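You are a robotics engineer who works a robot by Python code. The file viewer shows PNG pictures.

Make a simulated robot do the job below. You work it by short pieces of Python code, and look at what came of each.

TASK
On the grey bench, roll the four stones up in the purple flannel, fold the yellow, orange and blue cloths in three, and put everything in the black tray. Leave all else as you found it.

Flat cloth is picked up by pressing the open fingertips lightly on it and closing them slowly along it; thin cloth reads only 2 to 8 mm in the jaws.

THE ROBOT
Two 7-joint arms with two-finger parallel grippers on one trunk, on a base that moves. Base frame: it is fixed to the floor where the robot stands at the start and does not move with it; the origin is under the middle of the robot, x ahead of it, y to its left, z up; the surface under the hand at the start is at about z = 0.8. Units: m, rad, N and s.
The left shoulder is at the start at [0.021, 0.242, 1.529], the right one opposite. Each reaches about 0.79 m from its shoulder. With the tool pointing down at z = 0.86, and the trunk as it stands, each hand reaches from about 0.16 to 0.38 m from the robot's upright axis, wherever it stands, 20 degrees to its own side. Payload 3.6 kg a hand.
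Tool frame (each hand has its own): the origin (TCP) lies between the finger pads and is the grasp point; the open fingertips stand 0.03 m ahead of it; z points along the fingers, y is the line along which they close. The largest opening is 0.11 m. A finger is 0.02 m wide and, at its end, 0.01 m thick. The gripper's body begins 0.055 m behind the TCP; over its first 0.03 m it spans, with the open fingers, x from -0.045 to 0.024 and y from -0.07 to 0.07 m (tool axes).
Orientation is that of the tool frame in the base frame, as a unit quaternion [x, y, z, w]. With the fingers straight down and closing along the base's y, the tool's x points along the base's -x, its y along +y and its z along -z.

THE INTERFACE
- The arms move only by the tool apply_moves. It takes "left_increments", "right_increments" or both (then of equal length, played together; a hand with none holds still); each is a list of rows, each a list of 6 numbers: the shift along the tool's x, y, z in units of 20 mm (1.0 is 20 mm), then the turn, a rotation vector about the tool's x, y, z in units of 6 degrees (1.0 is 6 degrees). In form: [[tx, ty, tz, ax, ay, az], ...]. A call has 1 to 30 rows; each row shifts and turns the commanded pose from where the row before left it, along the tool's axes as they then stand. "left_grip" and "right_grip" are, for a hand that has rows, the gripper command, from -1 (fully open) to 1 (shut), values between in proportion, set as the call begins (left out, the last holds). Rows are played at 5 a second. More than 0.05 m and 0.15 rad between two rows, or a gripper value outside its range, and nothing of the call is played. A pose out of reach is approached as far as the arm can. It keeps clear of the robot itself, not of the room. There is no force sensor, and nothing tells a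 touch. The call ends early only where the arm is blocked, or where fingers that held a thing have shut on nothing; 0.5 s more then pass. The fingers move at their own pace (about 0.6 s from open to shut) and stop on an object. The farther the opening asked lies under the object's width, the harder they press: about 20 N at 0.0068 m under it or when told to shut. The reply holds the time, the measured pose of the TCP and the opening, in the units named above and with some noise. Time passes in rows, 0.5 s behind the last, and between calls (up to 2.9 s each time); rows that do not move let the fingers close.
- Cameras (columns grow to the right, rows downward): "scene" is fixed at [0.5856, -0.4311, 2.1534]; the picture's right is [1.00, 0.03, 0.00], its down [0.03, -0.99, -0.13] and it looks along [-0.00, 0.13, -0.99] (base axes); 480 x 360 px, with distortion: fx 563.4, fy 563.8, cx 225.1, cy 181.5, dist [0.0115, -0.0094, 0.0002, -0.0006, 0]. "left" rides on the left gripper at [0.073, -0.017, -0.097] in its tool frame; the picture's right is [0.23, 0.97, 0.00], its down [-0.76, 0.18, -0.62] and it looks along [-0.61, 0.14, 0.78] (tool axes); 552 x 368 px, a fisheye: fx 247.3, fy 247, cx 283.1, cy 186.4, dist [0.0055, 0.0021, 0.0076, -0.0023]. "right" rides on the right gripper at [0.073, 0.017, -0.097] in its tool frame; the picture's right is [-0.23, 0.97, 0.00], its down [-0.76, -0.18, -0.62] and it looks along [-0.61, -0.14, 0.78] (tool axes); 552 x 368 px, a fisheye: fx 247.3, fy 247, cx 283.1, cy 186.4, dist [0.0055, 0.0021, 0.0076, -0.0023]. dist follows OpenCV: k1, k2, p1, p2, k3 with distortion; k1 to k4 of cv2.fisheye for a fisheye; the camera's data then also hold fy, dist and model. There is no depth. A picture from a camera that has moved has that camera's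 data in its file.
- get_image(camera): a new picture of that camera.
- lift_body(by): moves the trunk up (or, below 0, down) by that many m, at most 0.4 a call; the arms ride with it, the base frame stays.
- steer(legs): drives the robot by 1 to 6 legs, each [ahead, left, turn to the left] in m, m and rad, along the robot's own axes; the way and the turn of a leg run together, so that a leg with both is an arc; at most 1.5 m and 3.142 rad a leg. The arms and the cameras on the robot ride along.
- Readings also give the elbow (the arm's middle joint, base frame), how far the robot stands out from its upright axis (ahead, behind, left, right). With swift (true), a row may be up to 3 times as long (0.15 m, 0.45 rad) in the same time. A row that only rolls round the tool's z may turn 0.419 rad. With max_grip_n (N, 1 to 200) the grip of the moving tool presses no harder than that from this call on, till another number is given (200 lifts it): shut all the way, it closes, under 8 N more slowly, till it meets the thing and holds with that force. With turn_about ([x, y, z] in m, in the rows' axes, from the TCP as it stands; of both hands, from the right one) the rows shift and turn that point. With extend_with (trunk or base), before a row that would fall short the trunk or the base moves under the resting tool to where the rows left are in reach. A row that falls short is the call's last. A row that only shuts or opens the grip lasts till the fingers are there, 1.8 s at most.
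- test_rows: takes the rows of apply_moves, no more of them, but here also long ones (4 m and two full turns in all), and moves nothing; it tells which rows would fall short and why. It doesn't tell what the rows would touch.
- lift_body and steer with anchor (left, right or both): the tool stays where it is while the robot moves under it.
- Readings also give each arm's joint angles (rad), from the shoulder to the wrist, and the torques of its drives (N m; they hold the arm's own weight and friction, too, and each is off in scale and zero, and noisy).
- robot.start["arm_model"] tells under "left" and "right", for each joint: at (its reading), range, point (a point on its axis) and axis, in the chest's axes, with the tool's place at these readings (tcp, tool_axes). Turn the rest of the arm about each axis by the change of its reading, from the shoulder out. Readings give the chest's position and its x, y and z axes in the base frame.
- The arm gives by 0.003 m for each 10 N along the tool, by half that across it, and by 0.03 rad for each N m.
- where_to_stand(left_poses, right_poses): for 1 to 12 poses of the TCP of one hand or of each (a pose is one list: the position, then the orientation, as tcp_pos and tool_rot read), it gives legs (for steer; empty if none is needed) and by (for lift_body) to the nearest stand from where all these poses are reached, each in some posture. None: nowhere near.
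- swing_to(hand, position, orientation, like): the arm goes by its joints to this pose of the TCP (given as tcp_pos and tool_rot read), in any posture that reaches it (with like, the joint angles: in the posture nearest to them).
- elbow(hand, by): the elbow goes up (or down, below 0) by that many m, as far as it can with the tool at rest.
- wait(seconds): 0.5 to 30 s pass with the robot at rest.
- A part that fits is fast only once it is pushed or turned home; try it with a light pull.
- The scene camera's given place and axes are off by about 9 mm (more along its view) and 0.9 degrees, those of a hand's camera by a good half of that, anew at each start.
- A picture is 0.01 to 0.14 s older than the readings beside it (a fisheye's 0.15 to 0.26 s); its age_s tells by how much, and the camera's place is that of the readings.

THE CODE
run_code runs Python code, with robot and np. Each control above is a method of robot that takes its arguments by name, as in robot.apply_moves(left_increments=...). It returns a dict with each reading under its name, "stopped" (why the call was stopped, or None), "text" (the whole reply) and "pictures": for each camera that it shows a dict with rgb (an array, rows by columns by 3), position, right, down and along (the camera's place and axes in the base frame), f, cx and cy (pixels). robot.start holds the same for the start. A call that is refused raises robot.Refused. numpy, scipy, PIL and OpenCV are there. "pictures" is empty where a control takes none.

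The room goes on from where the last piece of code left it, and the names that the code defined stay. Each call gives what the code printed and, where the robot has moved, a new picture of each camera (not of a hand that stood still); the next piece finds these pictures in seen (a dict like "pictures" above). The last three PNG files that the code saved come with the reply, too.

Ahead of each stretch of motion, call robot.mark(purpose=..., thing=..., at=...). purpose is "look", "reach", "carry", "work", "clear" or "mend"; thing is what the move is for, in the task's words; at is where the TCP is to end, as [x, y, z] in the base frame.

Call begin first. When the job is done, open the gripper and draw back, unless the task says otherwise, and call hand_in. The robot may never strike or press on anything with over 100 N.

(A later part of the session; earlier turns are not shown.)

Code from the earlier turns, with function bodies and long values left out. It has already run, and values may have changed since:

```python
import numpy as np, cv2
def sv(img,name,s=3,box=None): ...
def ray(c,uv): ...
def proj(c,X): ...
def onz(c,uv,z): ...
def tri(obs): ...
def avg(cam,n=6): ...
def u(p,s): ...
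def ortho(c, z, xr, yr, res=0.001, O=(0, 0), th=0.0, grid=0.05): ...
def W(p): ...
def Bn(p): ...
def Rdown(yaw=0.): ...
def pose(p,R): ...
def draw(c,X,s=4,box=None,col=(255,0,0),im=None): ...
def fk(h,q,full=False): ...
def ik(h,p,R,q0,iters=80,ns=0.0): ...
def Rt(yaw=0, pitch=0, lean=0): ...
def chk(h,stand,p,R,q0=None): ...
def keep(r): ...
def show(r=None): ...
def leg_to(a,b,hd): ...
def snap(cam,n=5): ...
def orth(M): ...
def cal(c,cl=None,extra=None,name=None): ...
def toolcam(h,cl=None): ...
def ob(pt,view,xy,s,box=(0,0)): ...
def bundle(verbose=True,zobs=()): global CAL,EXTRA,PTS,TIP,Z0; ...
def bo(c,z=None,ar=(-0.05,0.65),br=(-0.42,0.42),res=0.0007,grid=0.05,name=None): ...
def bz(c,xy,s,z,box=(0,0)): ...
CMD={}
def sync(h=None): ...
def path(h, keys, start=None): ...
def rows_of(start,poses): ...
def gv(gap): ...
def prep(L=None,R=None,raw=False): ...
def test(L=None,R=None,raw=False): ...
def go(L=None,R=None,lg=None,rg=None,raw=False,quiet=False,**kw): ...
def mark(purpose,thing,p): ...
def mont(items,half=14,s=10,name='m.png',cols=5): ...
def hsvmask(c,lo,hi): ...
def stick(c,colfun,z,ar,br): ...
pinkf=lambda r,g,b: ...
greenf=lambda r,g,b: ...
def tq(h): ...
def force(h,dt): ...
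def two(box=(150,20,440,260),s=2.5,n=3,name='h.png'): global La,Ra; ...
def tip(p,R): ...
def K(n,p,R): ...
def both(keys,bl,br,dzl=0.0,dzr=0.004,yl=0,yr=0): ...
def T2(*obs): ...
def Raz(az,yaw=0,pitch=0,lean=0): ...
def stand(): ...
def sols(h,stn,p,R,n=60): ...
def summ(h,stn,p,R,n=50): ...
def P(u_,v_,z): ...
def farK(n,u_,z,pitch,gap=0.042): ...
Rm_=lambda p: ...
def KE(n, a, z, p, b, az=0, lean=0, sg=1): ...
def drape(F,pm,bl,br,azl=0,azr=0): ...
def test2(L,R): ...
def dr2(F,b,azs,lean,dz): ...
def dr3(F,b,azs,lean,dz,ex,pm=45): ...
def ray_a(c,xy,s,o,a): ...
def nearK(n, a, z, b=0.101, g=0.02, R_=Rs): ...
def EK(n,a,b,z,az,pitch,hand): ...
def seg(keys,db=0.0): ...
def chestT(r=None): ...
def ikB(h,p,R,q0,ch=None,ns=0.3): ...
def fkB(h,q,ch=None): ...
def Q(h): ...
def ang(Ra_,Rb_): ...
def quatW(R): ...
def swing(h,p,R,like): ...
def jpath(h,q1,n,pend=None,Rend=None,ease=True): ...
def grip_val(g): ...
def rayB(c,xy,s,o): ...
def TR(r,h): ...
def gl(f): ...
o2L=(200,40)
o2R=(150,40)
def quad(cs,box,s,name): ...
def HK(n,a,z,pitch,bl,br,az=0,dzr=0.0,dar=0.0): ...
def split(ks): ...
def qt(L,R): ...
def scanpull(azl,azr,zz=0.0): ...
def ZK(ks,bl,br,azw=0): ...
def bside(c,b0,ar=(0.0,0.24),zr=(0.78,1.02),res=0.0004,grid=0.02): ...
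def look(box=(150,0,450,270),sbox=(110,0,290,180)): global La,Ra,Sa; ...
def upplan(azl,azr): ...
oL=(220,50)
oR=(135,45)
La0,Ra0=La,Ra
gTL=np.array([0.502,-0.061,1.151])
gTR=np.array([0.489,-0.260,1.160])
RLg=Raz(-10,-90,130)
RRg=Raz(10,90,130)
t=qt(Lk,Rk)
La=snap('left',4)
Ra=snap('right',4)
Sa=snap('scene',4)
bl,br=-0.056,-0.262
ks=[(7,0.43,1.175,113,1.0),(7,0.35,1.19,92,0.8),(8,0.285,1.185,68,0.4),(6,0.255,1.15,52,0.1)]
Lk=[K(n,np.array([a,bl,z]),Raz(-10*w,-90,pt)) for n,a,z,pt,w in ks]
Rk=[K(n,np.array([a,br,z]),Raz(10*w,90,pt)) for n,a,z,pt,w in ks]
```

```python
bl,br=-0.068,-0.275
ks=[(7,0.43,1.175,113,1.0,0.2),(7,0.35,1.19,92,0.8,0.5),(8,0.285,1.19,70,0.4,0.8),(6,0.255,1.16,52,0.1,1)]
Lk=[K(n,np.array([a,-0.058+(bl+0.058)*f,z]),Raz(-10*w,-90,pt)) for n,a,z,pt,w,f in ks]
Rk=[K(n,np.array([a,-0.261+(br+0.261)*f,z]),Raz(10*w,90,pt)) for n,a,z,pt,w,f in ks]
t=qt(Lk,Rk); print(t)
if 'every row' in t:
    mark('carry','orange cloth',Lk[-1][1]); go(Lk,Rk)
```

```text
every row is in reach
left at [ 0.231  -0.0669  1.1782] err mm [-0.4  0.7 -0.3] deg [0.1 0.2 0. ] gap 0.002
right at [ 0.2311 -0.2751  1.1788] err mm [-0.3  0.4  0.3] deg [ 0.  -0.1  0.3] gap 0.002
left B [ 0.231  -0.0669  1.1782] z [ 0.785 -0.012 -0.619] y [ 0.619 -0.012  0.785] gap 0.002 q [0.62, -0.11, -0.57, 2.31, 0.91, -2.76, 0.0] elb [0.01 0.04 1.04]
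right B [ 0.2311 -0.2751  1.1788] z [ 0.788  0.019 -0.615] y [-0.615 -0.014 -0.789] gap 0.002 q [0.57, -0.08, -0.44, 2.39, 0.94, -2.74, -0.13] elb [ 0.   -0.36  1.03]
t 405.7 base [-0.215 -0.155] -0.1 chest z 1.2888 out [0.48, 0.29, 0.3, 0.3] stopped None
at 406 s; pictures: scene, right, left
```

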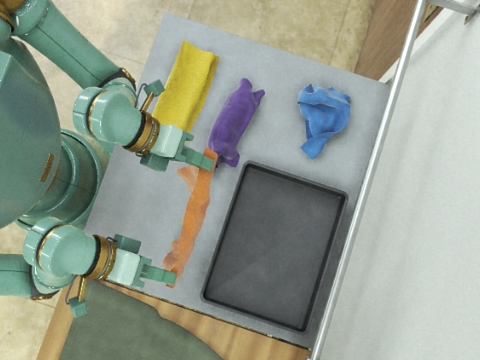

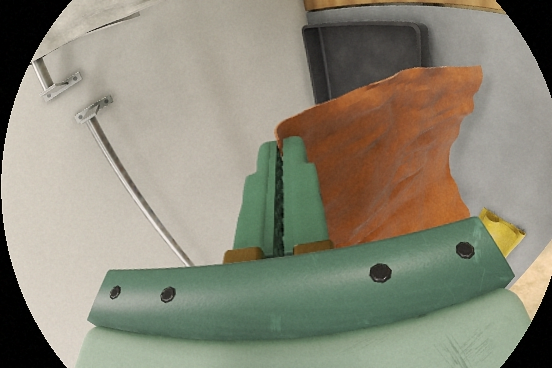

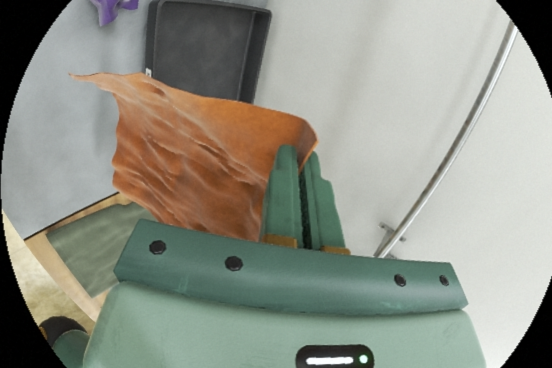

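```python
La=snap('left',5); Ra=snap('right',5); Sa=snap('scene',5)
sv(La['rgb'],'l.png',4,(100,30,340,250)); sv(Ra['rgb'],'r.png',4,(255,35,485,255)); sv(Sa['rgb'],'s.png',6,(140,160,280,320))
```

```text
at 407 s; pictures: l.png, r.png, s.png
```

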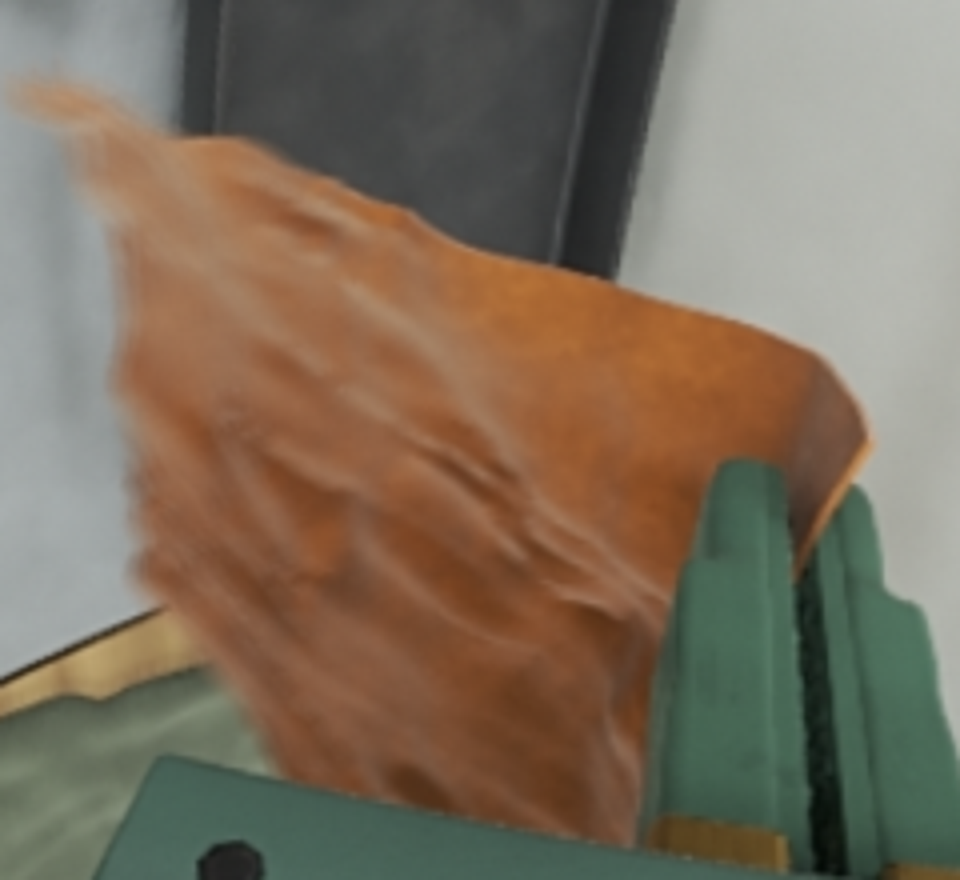

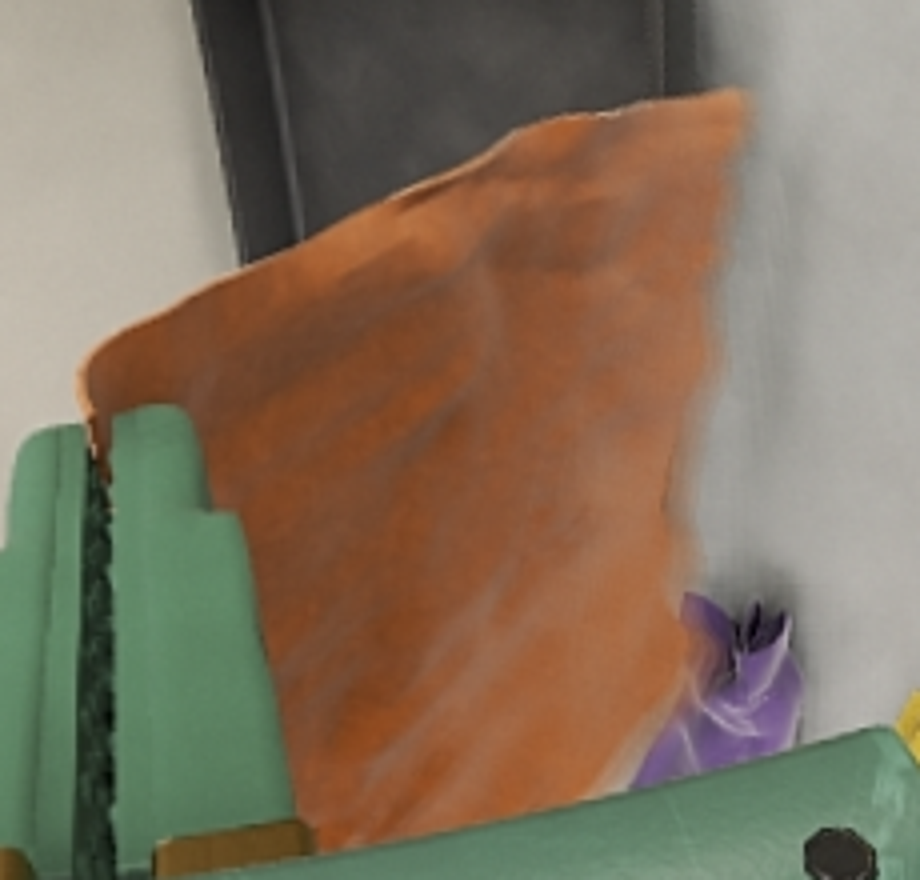

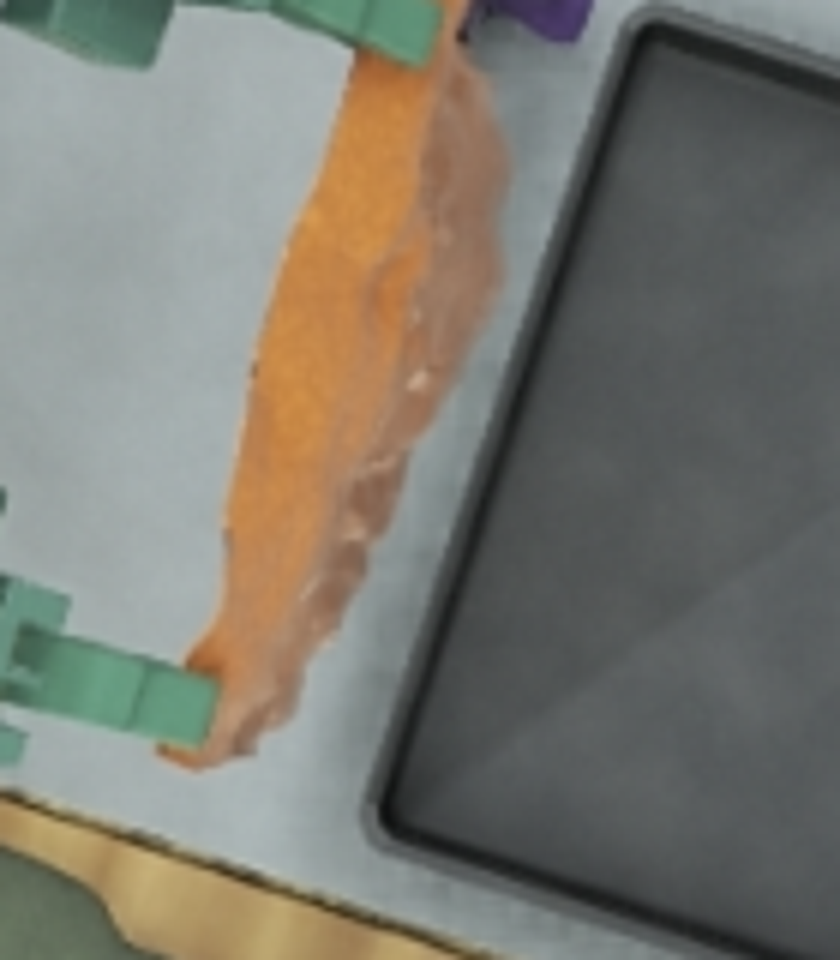

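```python
La=snap('left',3); Ra=snap('right',3); Sa=snap('scene',3)
sv(La['rgb'],'l.png',4,(70,30,340,250)); sv(Ra['rgb'],'r.png',4,(255,35,505,255)); sv(Sa['rgb'],'s.png',6,(140,140,280,300))
```

```text
at 409 s; pictures: l.png, r.png, s.png
```

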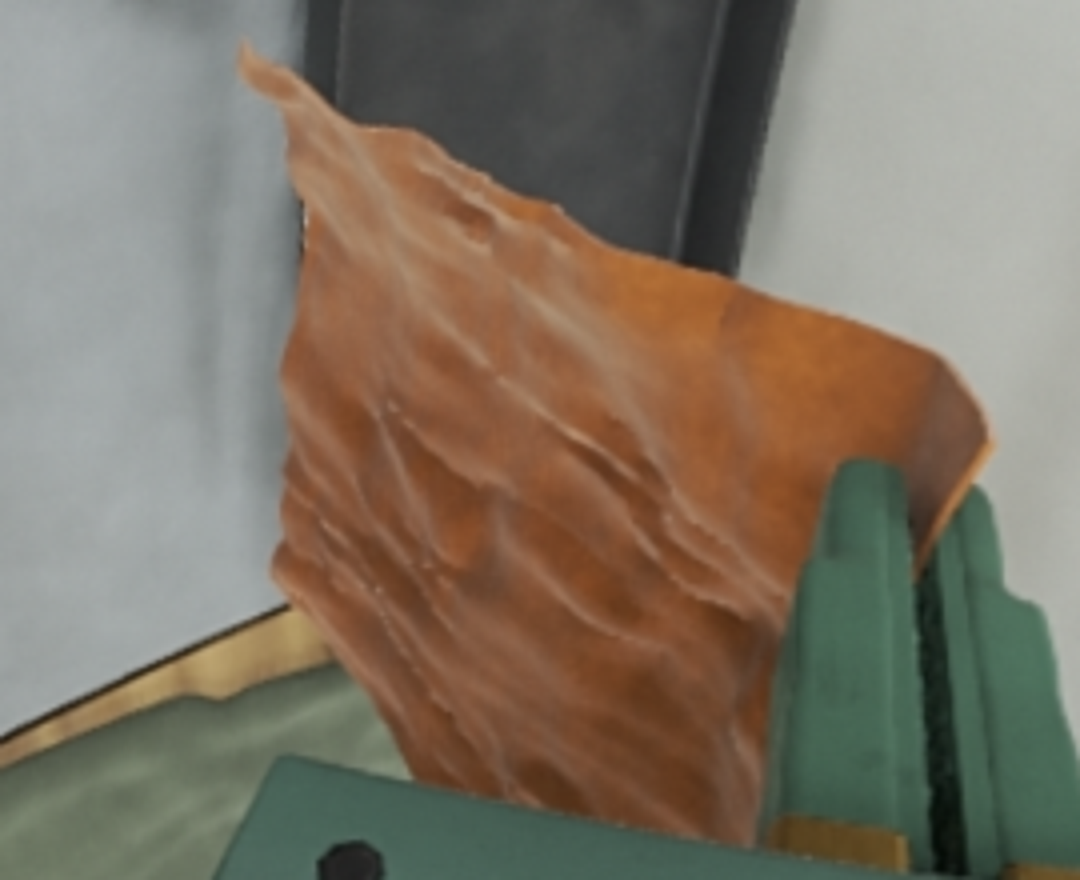

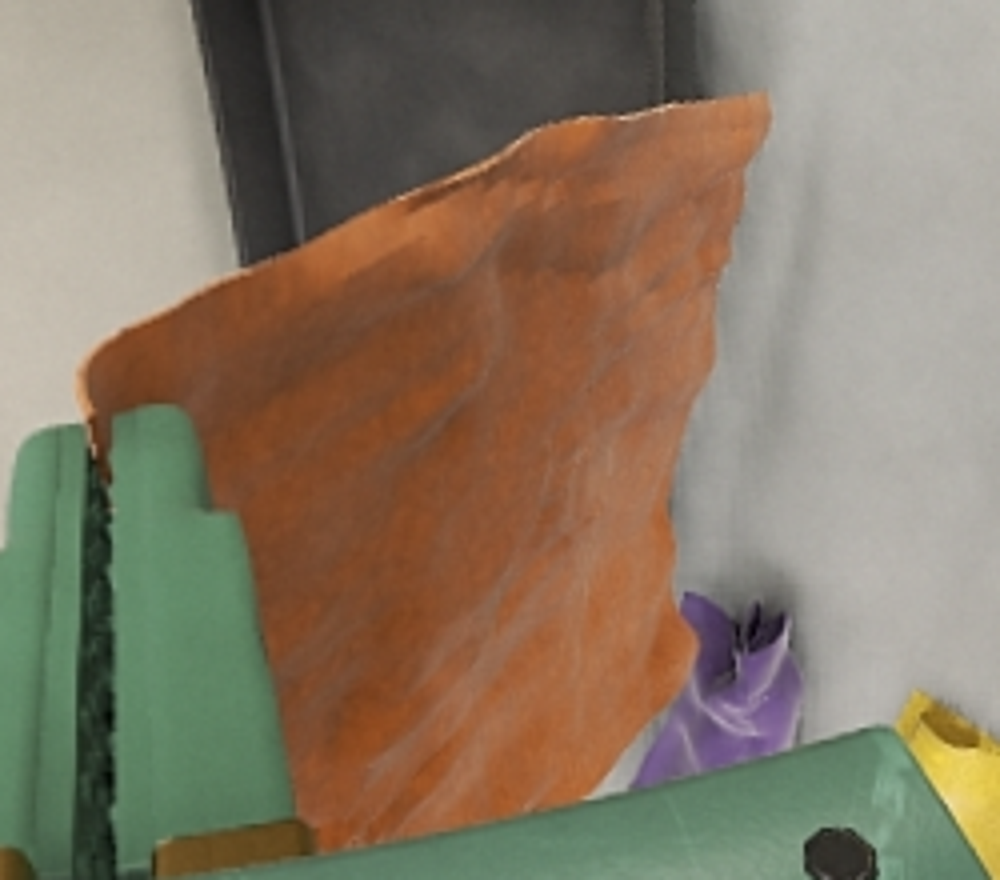

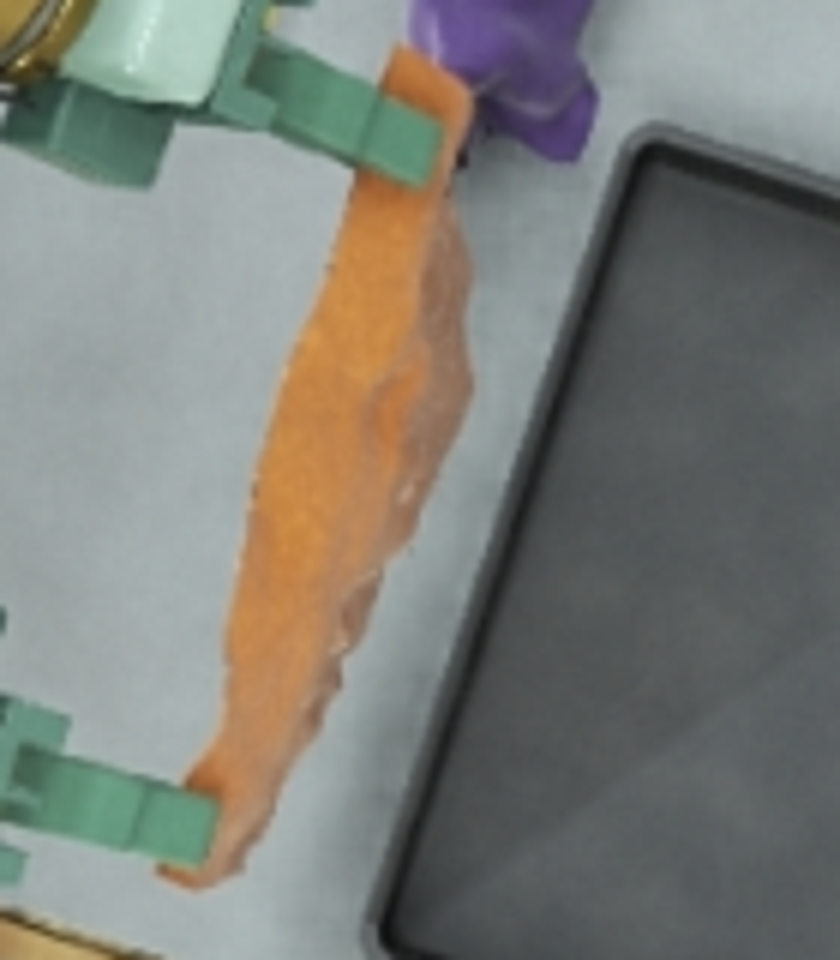

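```python
oL=(70,30); oR=(255,35)
bL_=T2((La,(245,40),4,oL),(Ra,(697,650),4,oR)); bR_=T2((La,(273,572),4,oL),(Ra,(767,94),4,oR)); print(bL_,bR_)
ks=[(5,0.262,1.105,45),(3,0.238,1.082,42),(4,0.200,1.044,37),(5,0.158,0.999,31)]
Lk,Rk=ZK(ks,bl,br)
t=qt(Lk,Rk); print(t)
zb=(bL_[0][2]+bR_[0][2])/2
if 'every row' in t and abs(zb-0.867)<0.015:
    mark('work','orange cloth',Lk[-1][1])
    go(Lk,Rk); look(sbox=(90,130,270,310))
```

```text
(array([ 0.2586, -0.0365,  0.8859]), [0.003, 0.003]) (array([ 0.2643, -0.272 ,  0.8595]), [0.0036, 0.0036])
every row is in reach
left at [ 0.142  -0.0677  1.0244] err mm [-0.5  0.3 -0.3] deg [-0.1  0.3 -0. ] gap 0.002
right at [ 0.1422 -0.2749  1.0246] err mm [-0.3  0.1 -0.1] deg [ 0.2  0.2 -0. ] gap 0.002
left B [ 0.142  -0.0677  1.0244] z [ 0.51  -0.002 -0.86 ] y [0.86  0.001 0.51 ] gap 0.002 q [0.19, -0.04, -0.65, 2.36, 0.84, -2.7, 0.04] elb [-0.11  0.06  0.98]
right B [ 0.1422 -0.2749  1.0246] z [ 0.512  0.004 -0.859] y [-0.859  0.002 -0.512] gap 0.002 q [0.15, 0.03, -0.53, 2.43, 0.92, -2.69, -0.03] elb [-0.12 -0.39  0.98]
t 413.1 base [-0.215 -0.155] -0.1 chest z 1.2885 out [0.38, 0.29, 0.3, 0.31] stopped None
at 413 s; pictures: scene, right, left, h.png, s.png
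```

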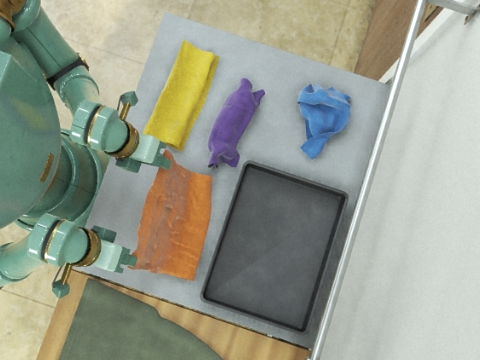

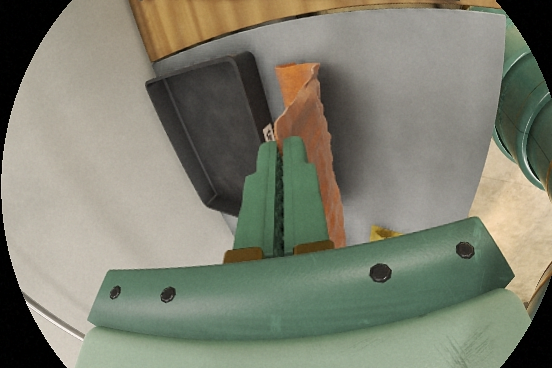

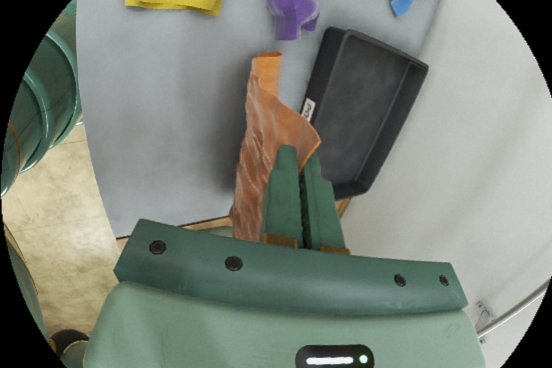

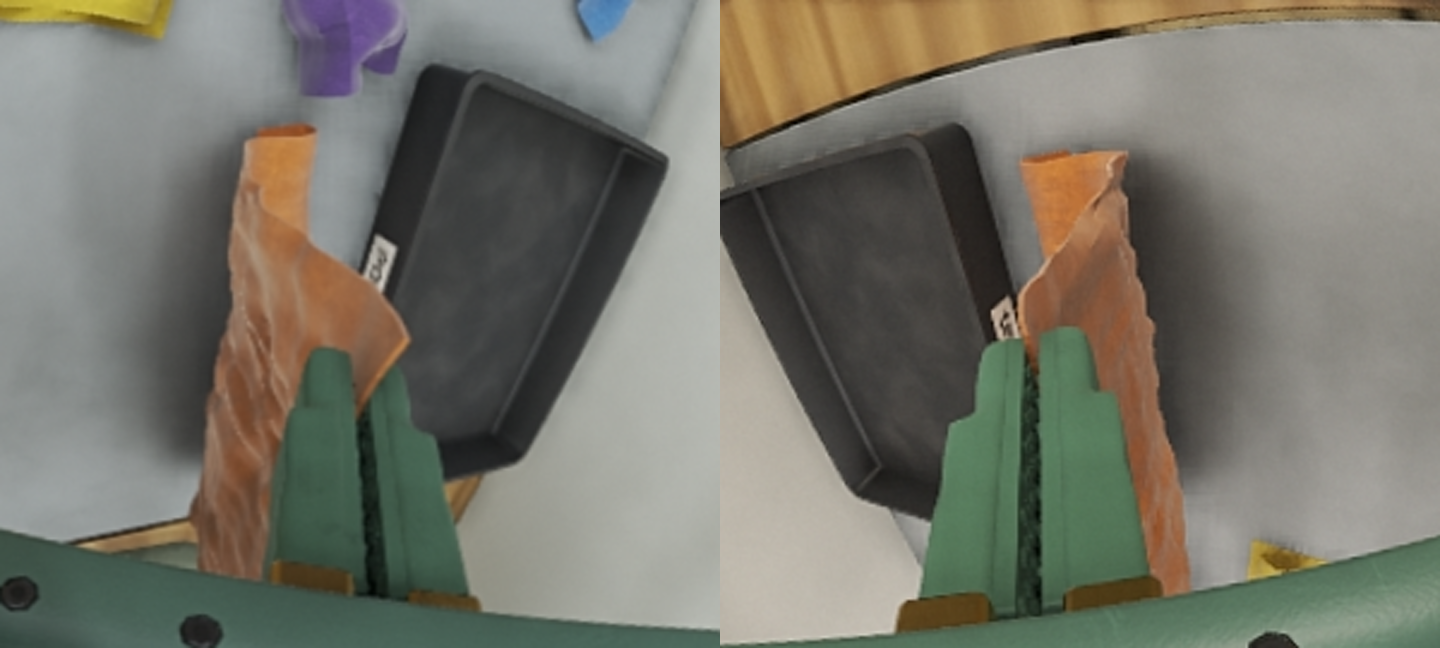

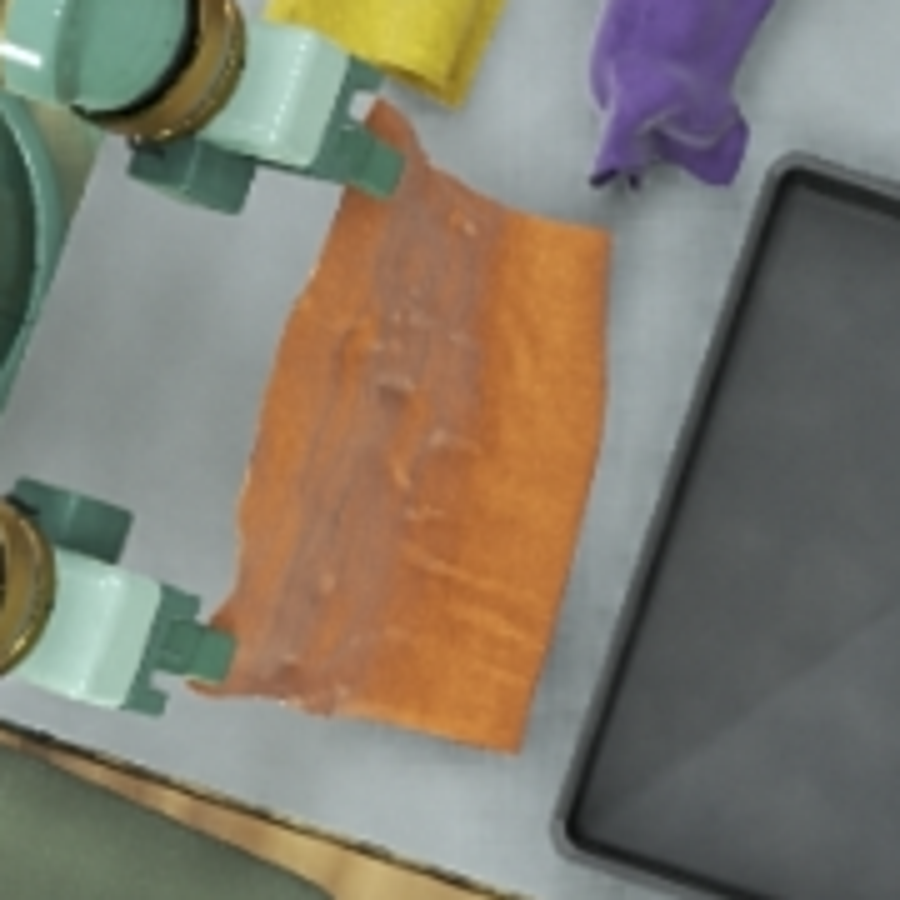

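```python
def ZK2(ks,bl,br,dzl=0.0,azw=0):
    Lk=[K(n,np.array([a,bl,z+dzl]),Raz(-azw,-90,pt)) for n,a,z,pt in ks]
    Rk=[K(n,np.array([a,br,z]),Raz(azw,90,pt)) for n,a,z,pt in ks]
    return Lk,Rk
Lk,Rk=ZK2([(5,0.20,1.06,38),(7,0.268,1.118,45)],bl,br,-0.007)
t=qt(Lk,Rk); print(t)
if 'every row' in t:
    mark('mend','orange cloth',Lk[-1][1])
    go(Lk,Rk,quiet=True)
```

```text
every row is in reach
left at [ 0.2466 -0.0673  1.1323] err mm [-0.2  0.7  0.1] deg [-0.1 -0.   0.1] gap 0.002
right at [ 0.247  -0.2744  1.1398] err mm [0.2 0.6 0.6] deg [ 0.1 -0.1  0.1] gap 0.002
at 416 s; pictures: scene, right, left
```

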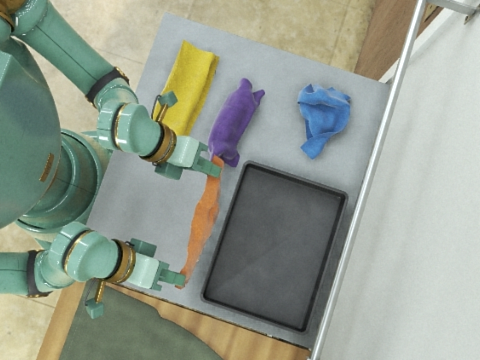

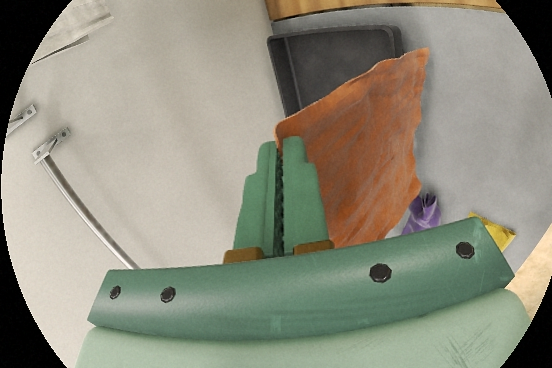

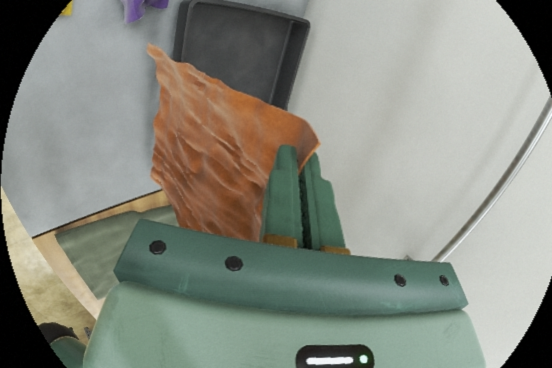

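```python
La=snap('left',3); Ra=snap('right',3); Sa=snap('scene',3)
sv(La['rgb'],'l.png',4,(100,20,340,250)); sv(Ra['rgb'],'r.png',4,(255,25,485,255)); sv(Sa['rgb'],'s.png',6,(140,140,280,300))
```

```text
at 417 s; pictures: l.png, r.png, s.png
```

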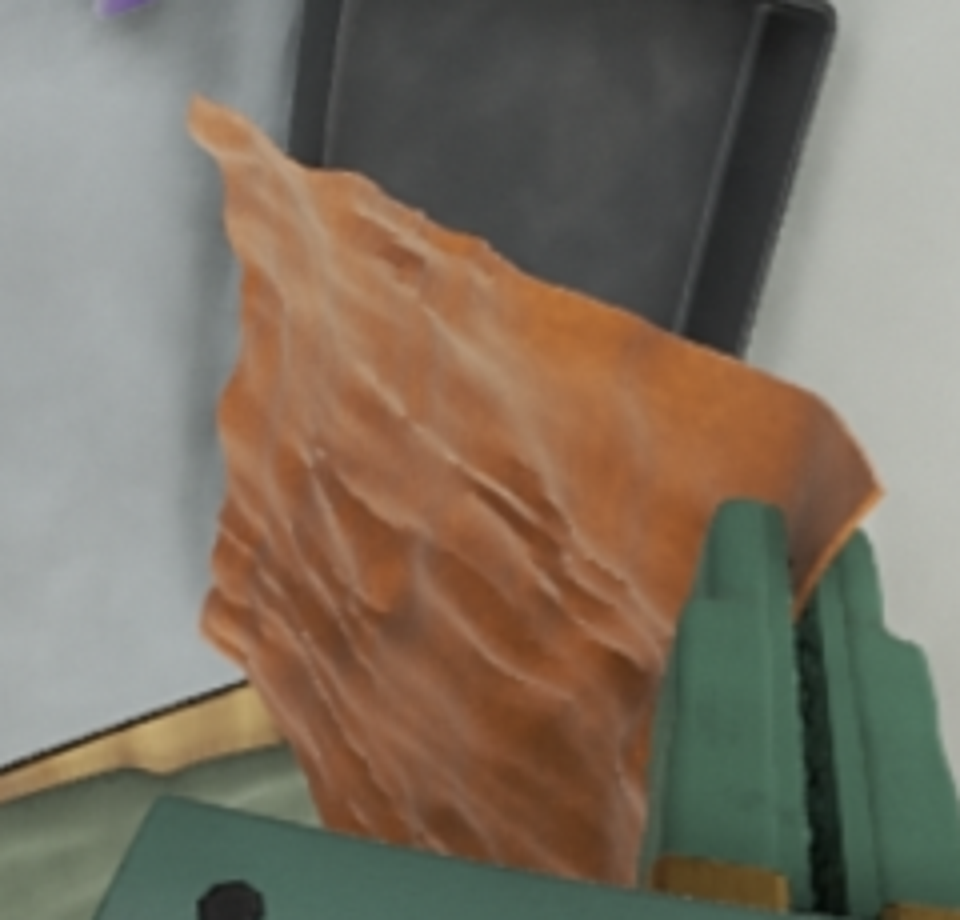

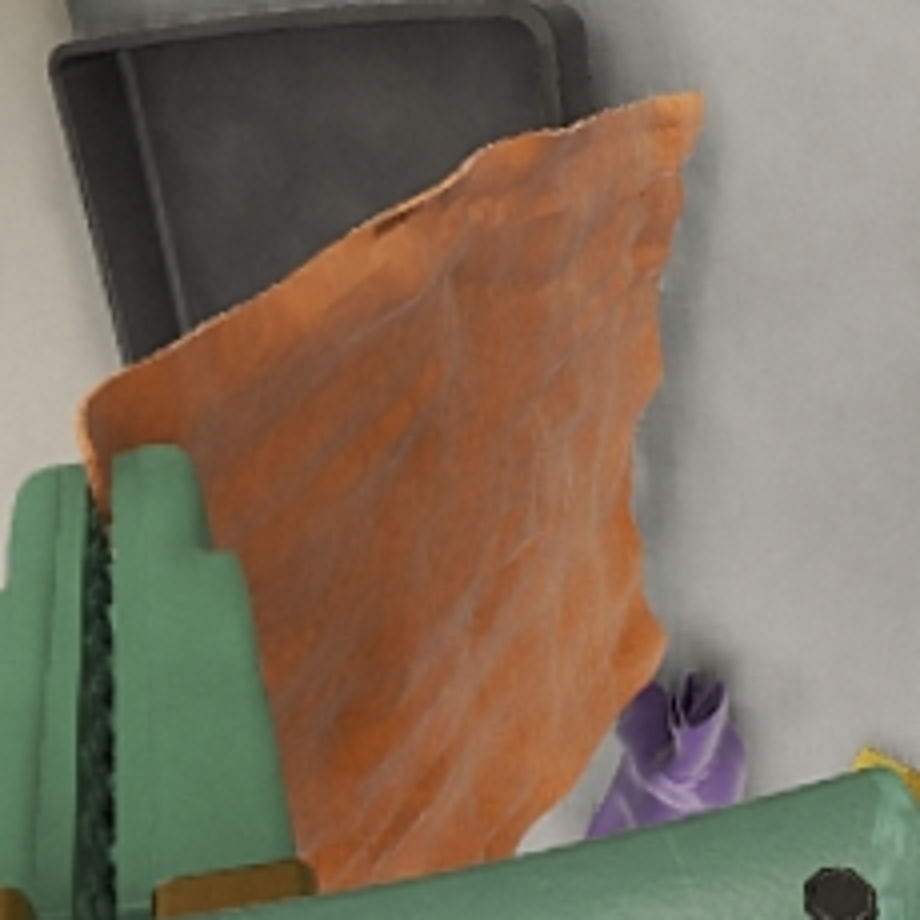

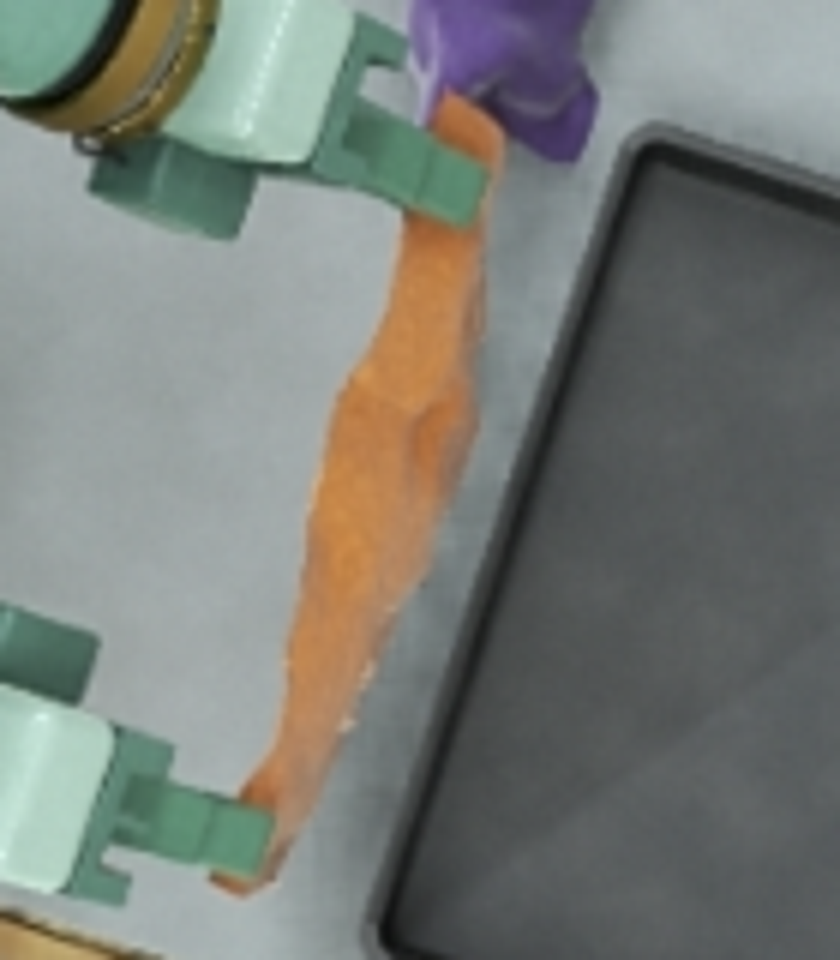

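```python
oL=(100,20); oR=(255,25)
print(T2((La,(197,96),4,oL),(Ra,(667,640),4,oR)), T2((La,(202,630),4,oL),(Ra,(702,92),4,oR)))
print(T2((La,(218,420),4,oL),(Ra,(661,372),4,oR)))
for z in [0.82,0.83]:
    print(z,'L',np.round(bz(La,[(197,96),(222,170),(226,230),(243,280),(240,360),(218,420),(225,500),(212,570),(202,630)],4,z,oL)[:,:2],3).tolist())
    print(z,'R',np.round(bz(Ra,[(702,92),(683,170),(675,240),(658,290),(661,372),(635,430),(631,500),(645,590),(667,640)],4,z,oR)[:,:2],3).tolist())
ks=[(3,0.258,1.100,44),(4,0.222,1.090,43),(4,0.188,1.074,42),(4,0.160,1.045,40)]
print(qt(*ZK2(ks,bl,br,-0.007)))
ks2=ks+[(5,0.128,1.0,40)]
print(qt(*ZK2(ks2,bl,br,-0.007)))
```

```text
(array([ 0.2661, -0.0458,  0.8302]), [0.0021, 0.0021]) (array([ 0.2656, -0.2851,  0.8195]), [0.0025, 0.0025])
(array([ 0.2782, -0.1755,  0.83  ]), [0.0036, 0.0036])
0.82 L [[0.267, -0.047], [0.278, -0.076], [0.281, -0.1], [0.289, -0.121], [0.288, -0.155], [0.278, -0.18], [0.279, -0.219], [0.271, -0.253], [0.263, -0.284]]
0.82 R [[0.268, -0.285], [0.276, -0.255], [0.28, -0.227], [0.287, -0.205], [0.285, -0.17], [0.296, -0.141], [0.296, -0.106], [0.285, -0.061], [0.271, -0.037]]
0.83 L [[0.264, -0.046], [0.275, -0.074], [0.278, -0.097], [0.285, -0.118], [0.284, -0.151], [0.274, -0.175], [0.276, -0.213], [0.268, -0.246], [0.26, -0.276]]
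0.83 R [[0.265, -0.286], [0.274, -0.257], [0.277, -0.23], [0.284, -0.209], [0.282, -0.175], [0.292, -0.147], [0.292, -0.113], [0.282, -0.069], [0.268, -0.045]]
right hand would fall short: row 13, 15 (row 13: joint 4 at its end (1 is at the shoulder); short by 0.011 m and 0.0 rad; the last pose is in reach with the trunk moved by 0.05 m; with extend_with the robot looks for a place from which the rows are in reach)
left hand would fall short: row 19, 20 (row 19: the arm would meet the robot's body; short by 0.009 m and 0.0 rad; the last pose is in reach with the trunk moved by 0.05 m; with extend_with the robot looks for a place from which the rows are in reach)
right hand would fall short: row 13, 15, 16, 17, 19 (row 13: joint 4 at its end (1 is at the shoulder); short by 0.007 m and 0.0 rad; the last pose is in reach with the trunk moved by 0.05 m; with extend_with the robot looks for a place from which the rows are in reach)
at 418 s; pictures: scene
```

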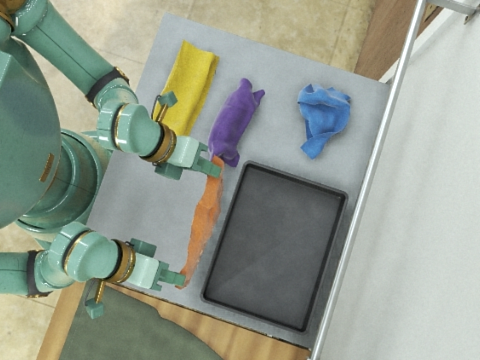

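```python
Lk,Rk=ZK2([(4,0.260,1.093,43)],bl,br,-0.013)
mark('mend','orange cloth',Lk[-1][1])
go(Lk,Rk,quiet=True)
keep(robot.steer(legs=[[-0.042,0.0,0.0]])); sync(); show()
La=snap('left',3); Ra=snap('right',3); Sa=snap('scene',3)
sv(La['rgb'],'l.png',4,(130,20,340,250)); sv(Ra['rgb'],'r.png',4,(255,25,465,255)); sv(Sa['rgb'],'s.png',6,(120,140,260,300))
```

```text
left at [ 0.2393 -0.0678  1.1018] err mm [-0.2  0.2 -0.1] deg [-0.2 -0.1  0.1] gap 0.002
right at [ 0.2393 -0.2747  1.1149] err mm [-0.2  0.3 -0. ] deg [-0.1 -0.2 -0. ] gap 0.002
left B [ 0.197  -0.0679  1.1016] z [ 0.681  0.    -0.732] y [0.732 0.002 0.681] gap 0.002 q [0.51, -0.04, -0.57, 2.2, 0.8, -2.54, -0.09] elb [-0.06  0.06  1.01]
right B [ 0.1976 -0.2745  1.1146] z [ 0.681 -0.    -0.732] y [-0.732 -0.001 -0.681] gap 0.002 q [0.49, -0.05, -0.43, 2.27, 0.88, -2.61, -0.18] elb [-0.06 -0.37  1.01]
t 420.4 base [-0.261 -0.152] -0.1 chest z 1.2882 out [0.48, 0.32, 0.3, 0.3] stopped None
at 421 s; pictures: scene, right, left, l.png, r.png, s.png
```

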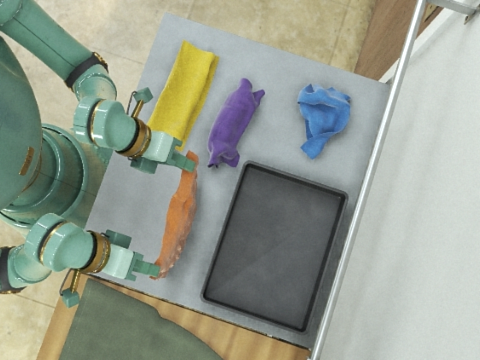

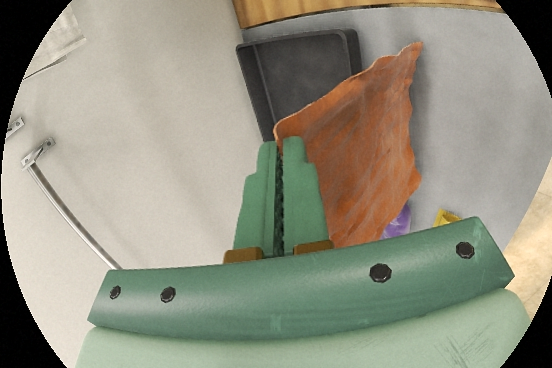

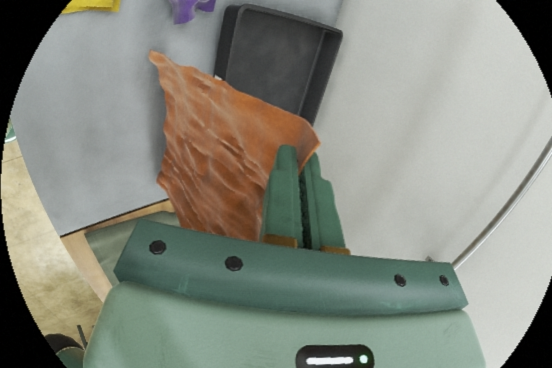

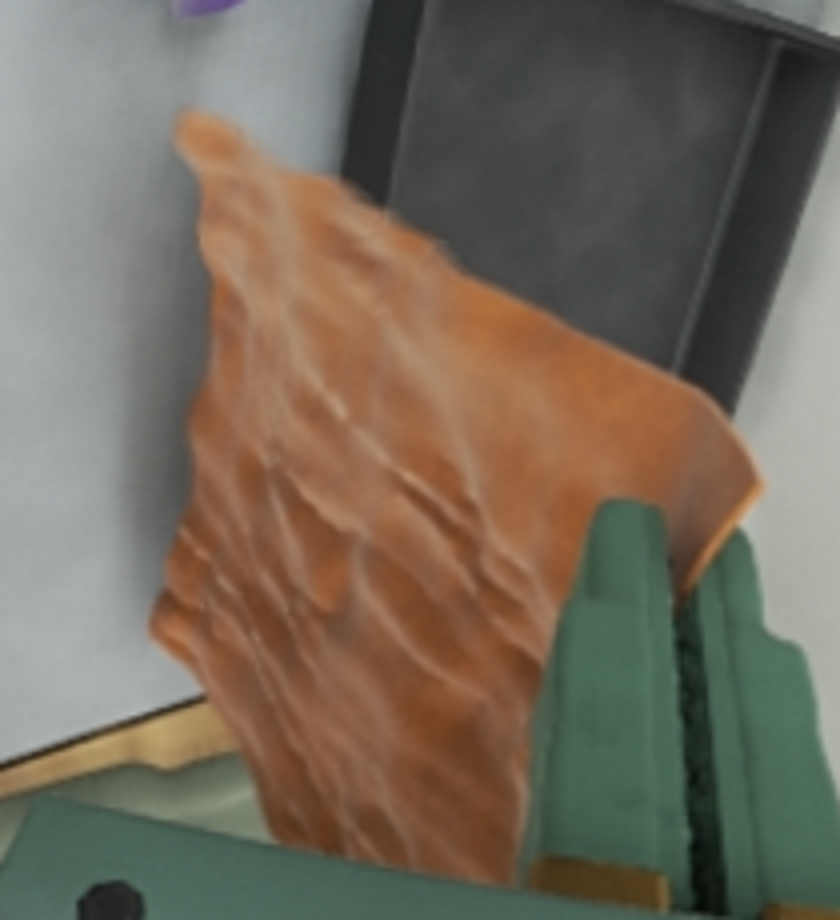

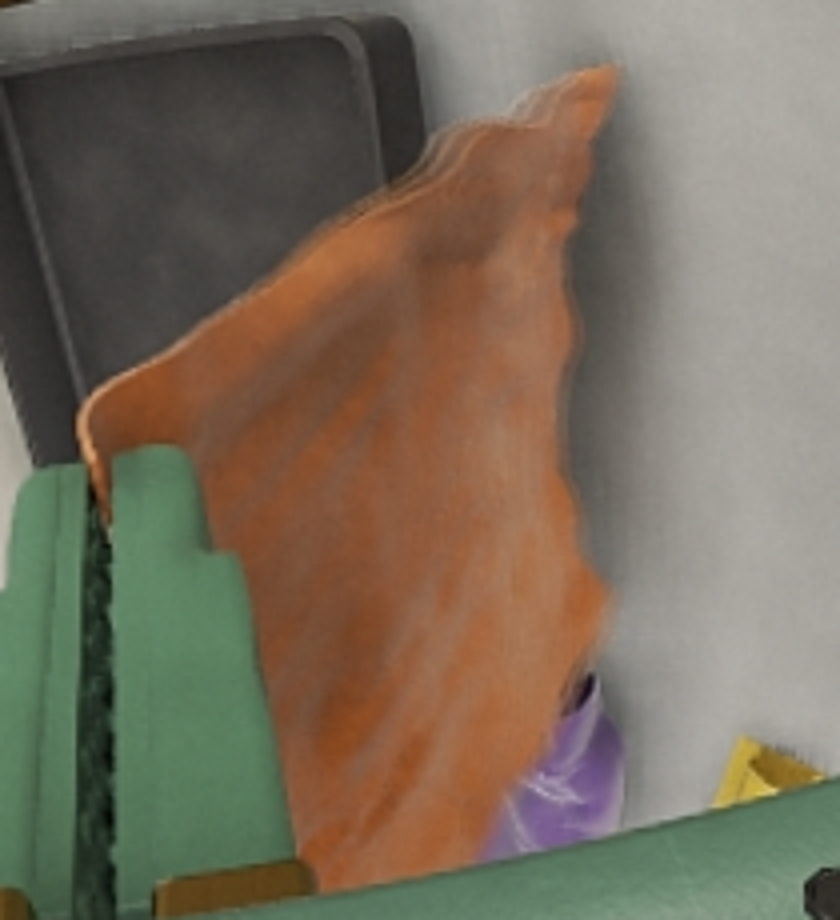

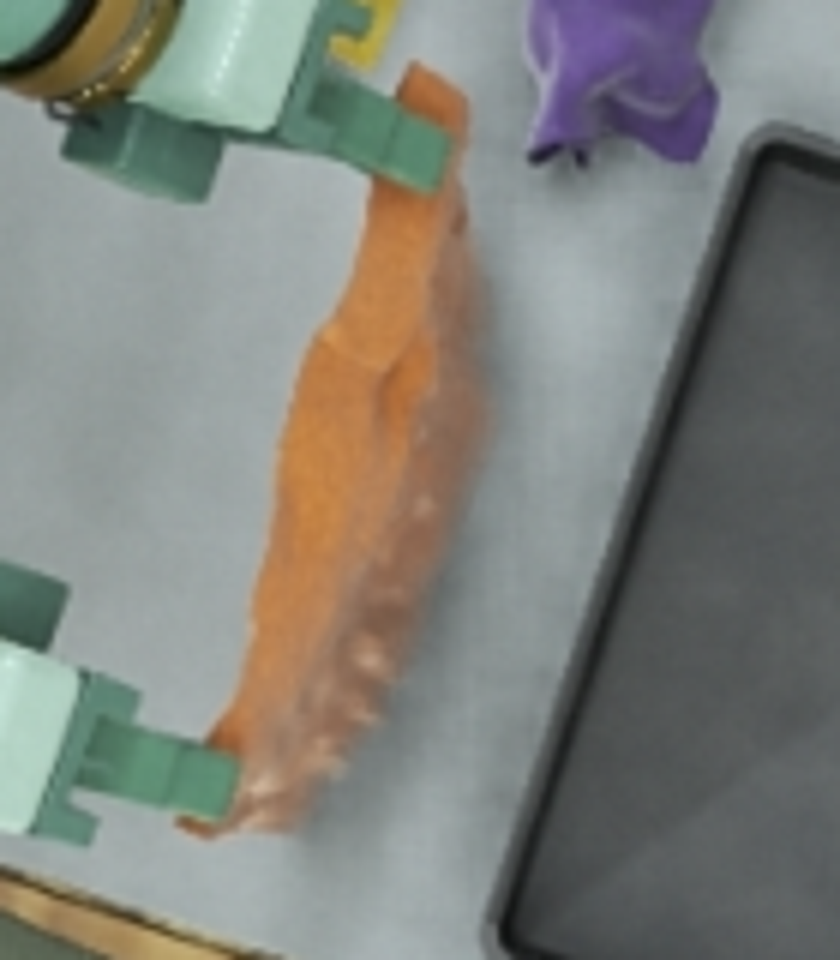

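```python
Lk,Rk=ZK2([(4,0.200,1.082,43)],bl,br,-0.013)
mark('mend','orange cloth',Lk[-1][1])
go(Lk,Rk,quiet=True)
keep(robot.steer(legs=[[-0.05,0.0,0.0]])); sync(); show()
La=snap('left',3); Ra=snap('right',3); Sa=snap('scene',3)
sv(La['rgb'],'l.png',4,(130,20,340,250)); sv(Ra['rgb'],'r.png',4,(255,25,465,255)); sv(Sa['rgb'],'s.png',6,(90,130,230,290))
```

```text
left at [ 0.1785 -0.0682  1.0921] err mm [-1.  -0.2  1.2] deg [-0.2 -0.   0.1] gap 0.002
right at [ 0.1785 -0.2753  1.1049] err mm [-1.1 -0.3  1. ] deg [ 0. -0.  0.] gap 0.002
left B [ 0.1289 -0.0675  1.0908] z [ 0.681  0.    -0.732] y [0.732 0.002 0.681] gap 0.002 q [0.45, -0.02, -0.61, 2.26, 0.77, -2.53, -0.08] elb [-0.13  0.07  1.01]
right B [ 0.1294 -0.2751  1.1044] z [ 0.68   0.001 -0.733] y [-0.733 -0.    -0.68 ] gap 0.002 q [0.43, -0.03, -0.46, 2.33, 0.85, -2.61, -0.17] elb [-0.13 -0.37  1.  ]
t 423.4 base [-0.313 -0.149] -0.2 chest z 1.2882 out [0.47, 0.32, 0.3, 0.3] stopped None
at 424 s; pictures: scene, right, left, l.png, r.png, s.png
```

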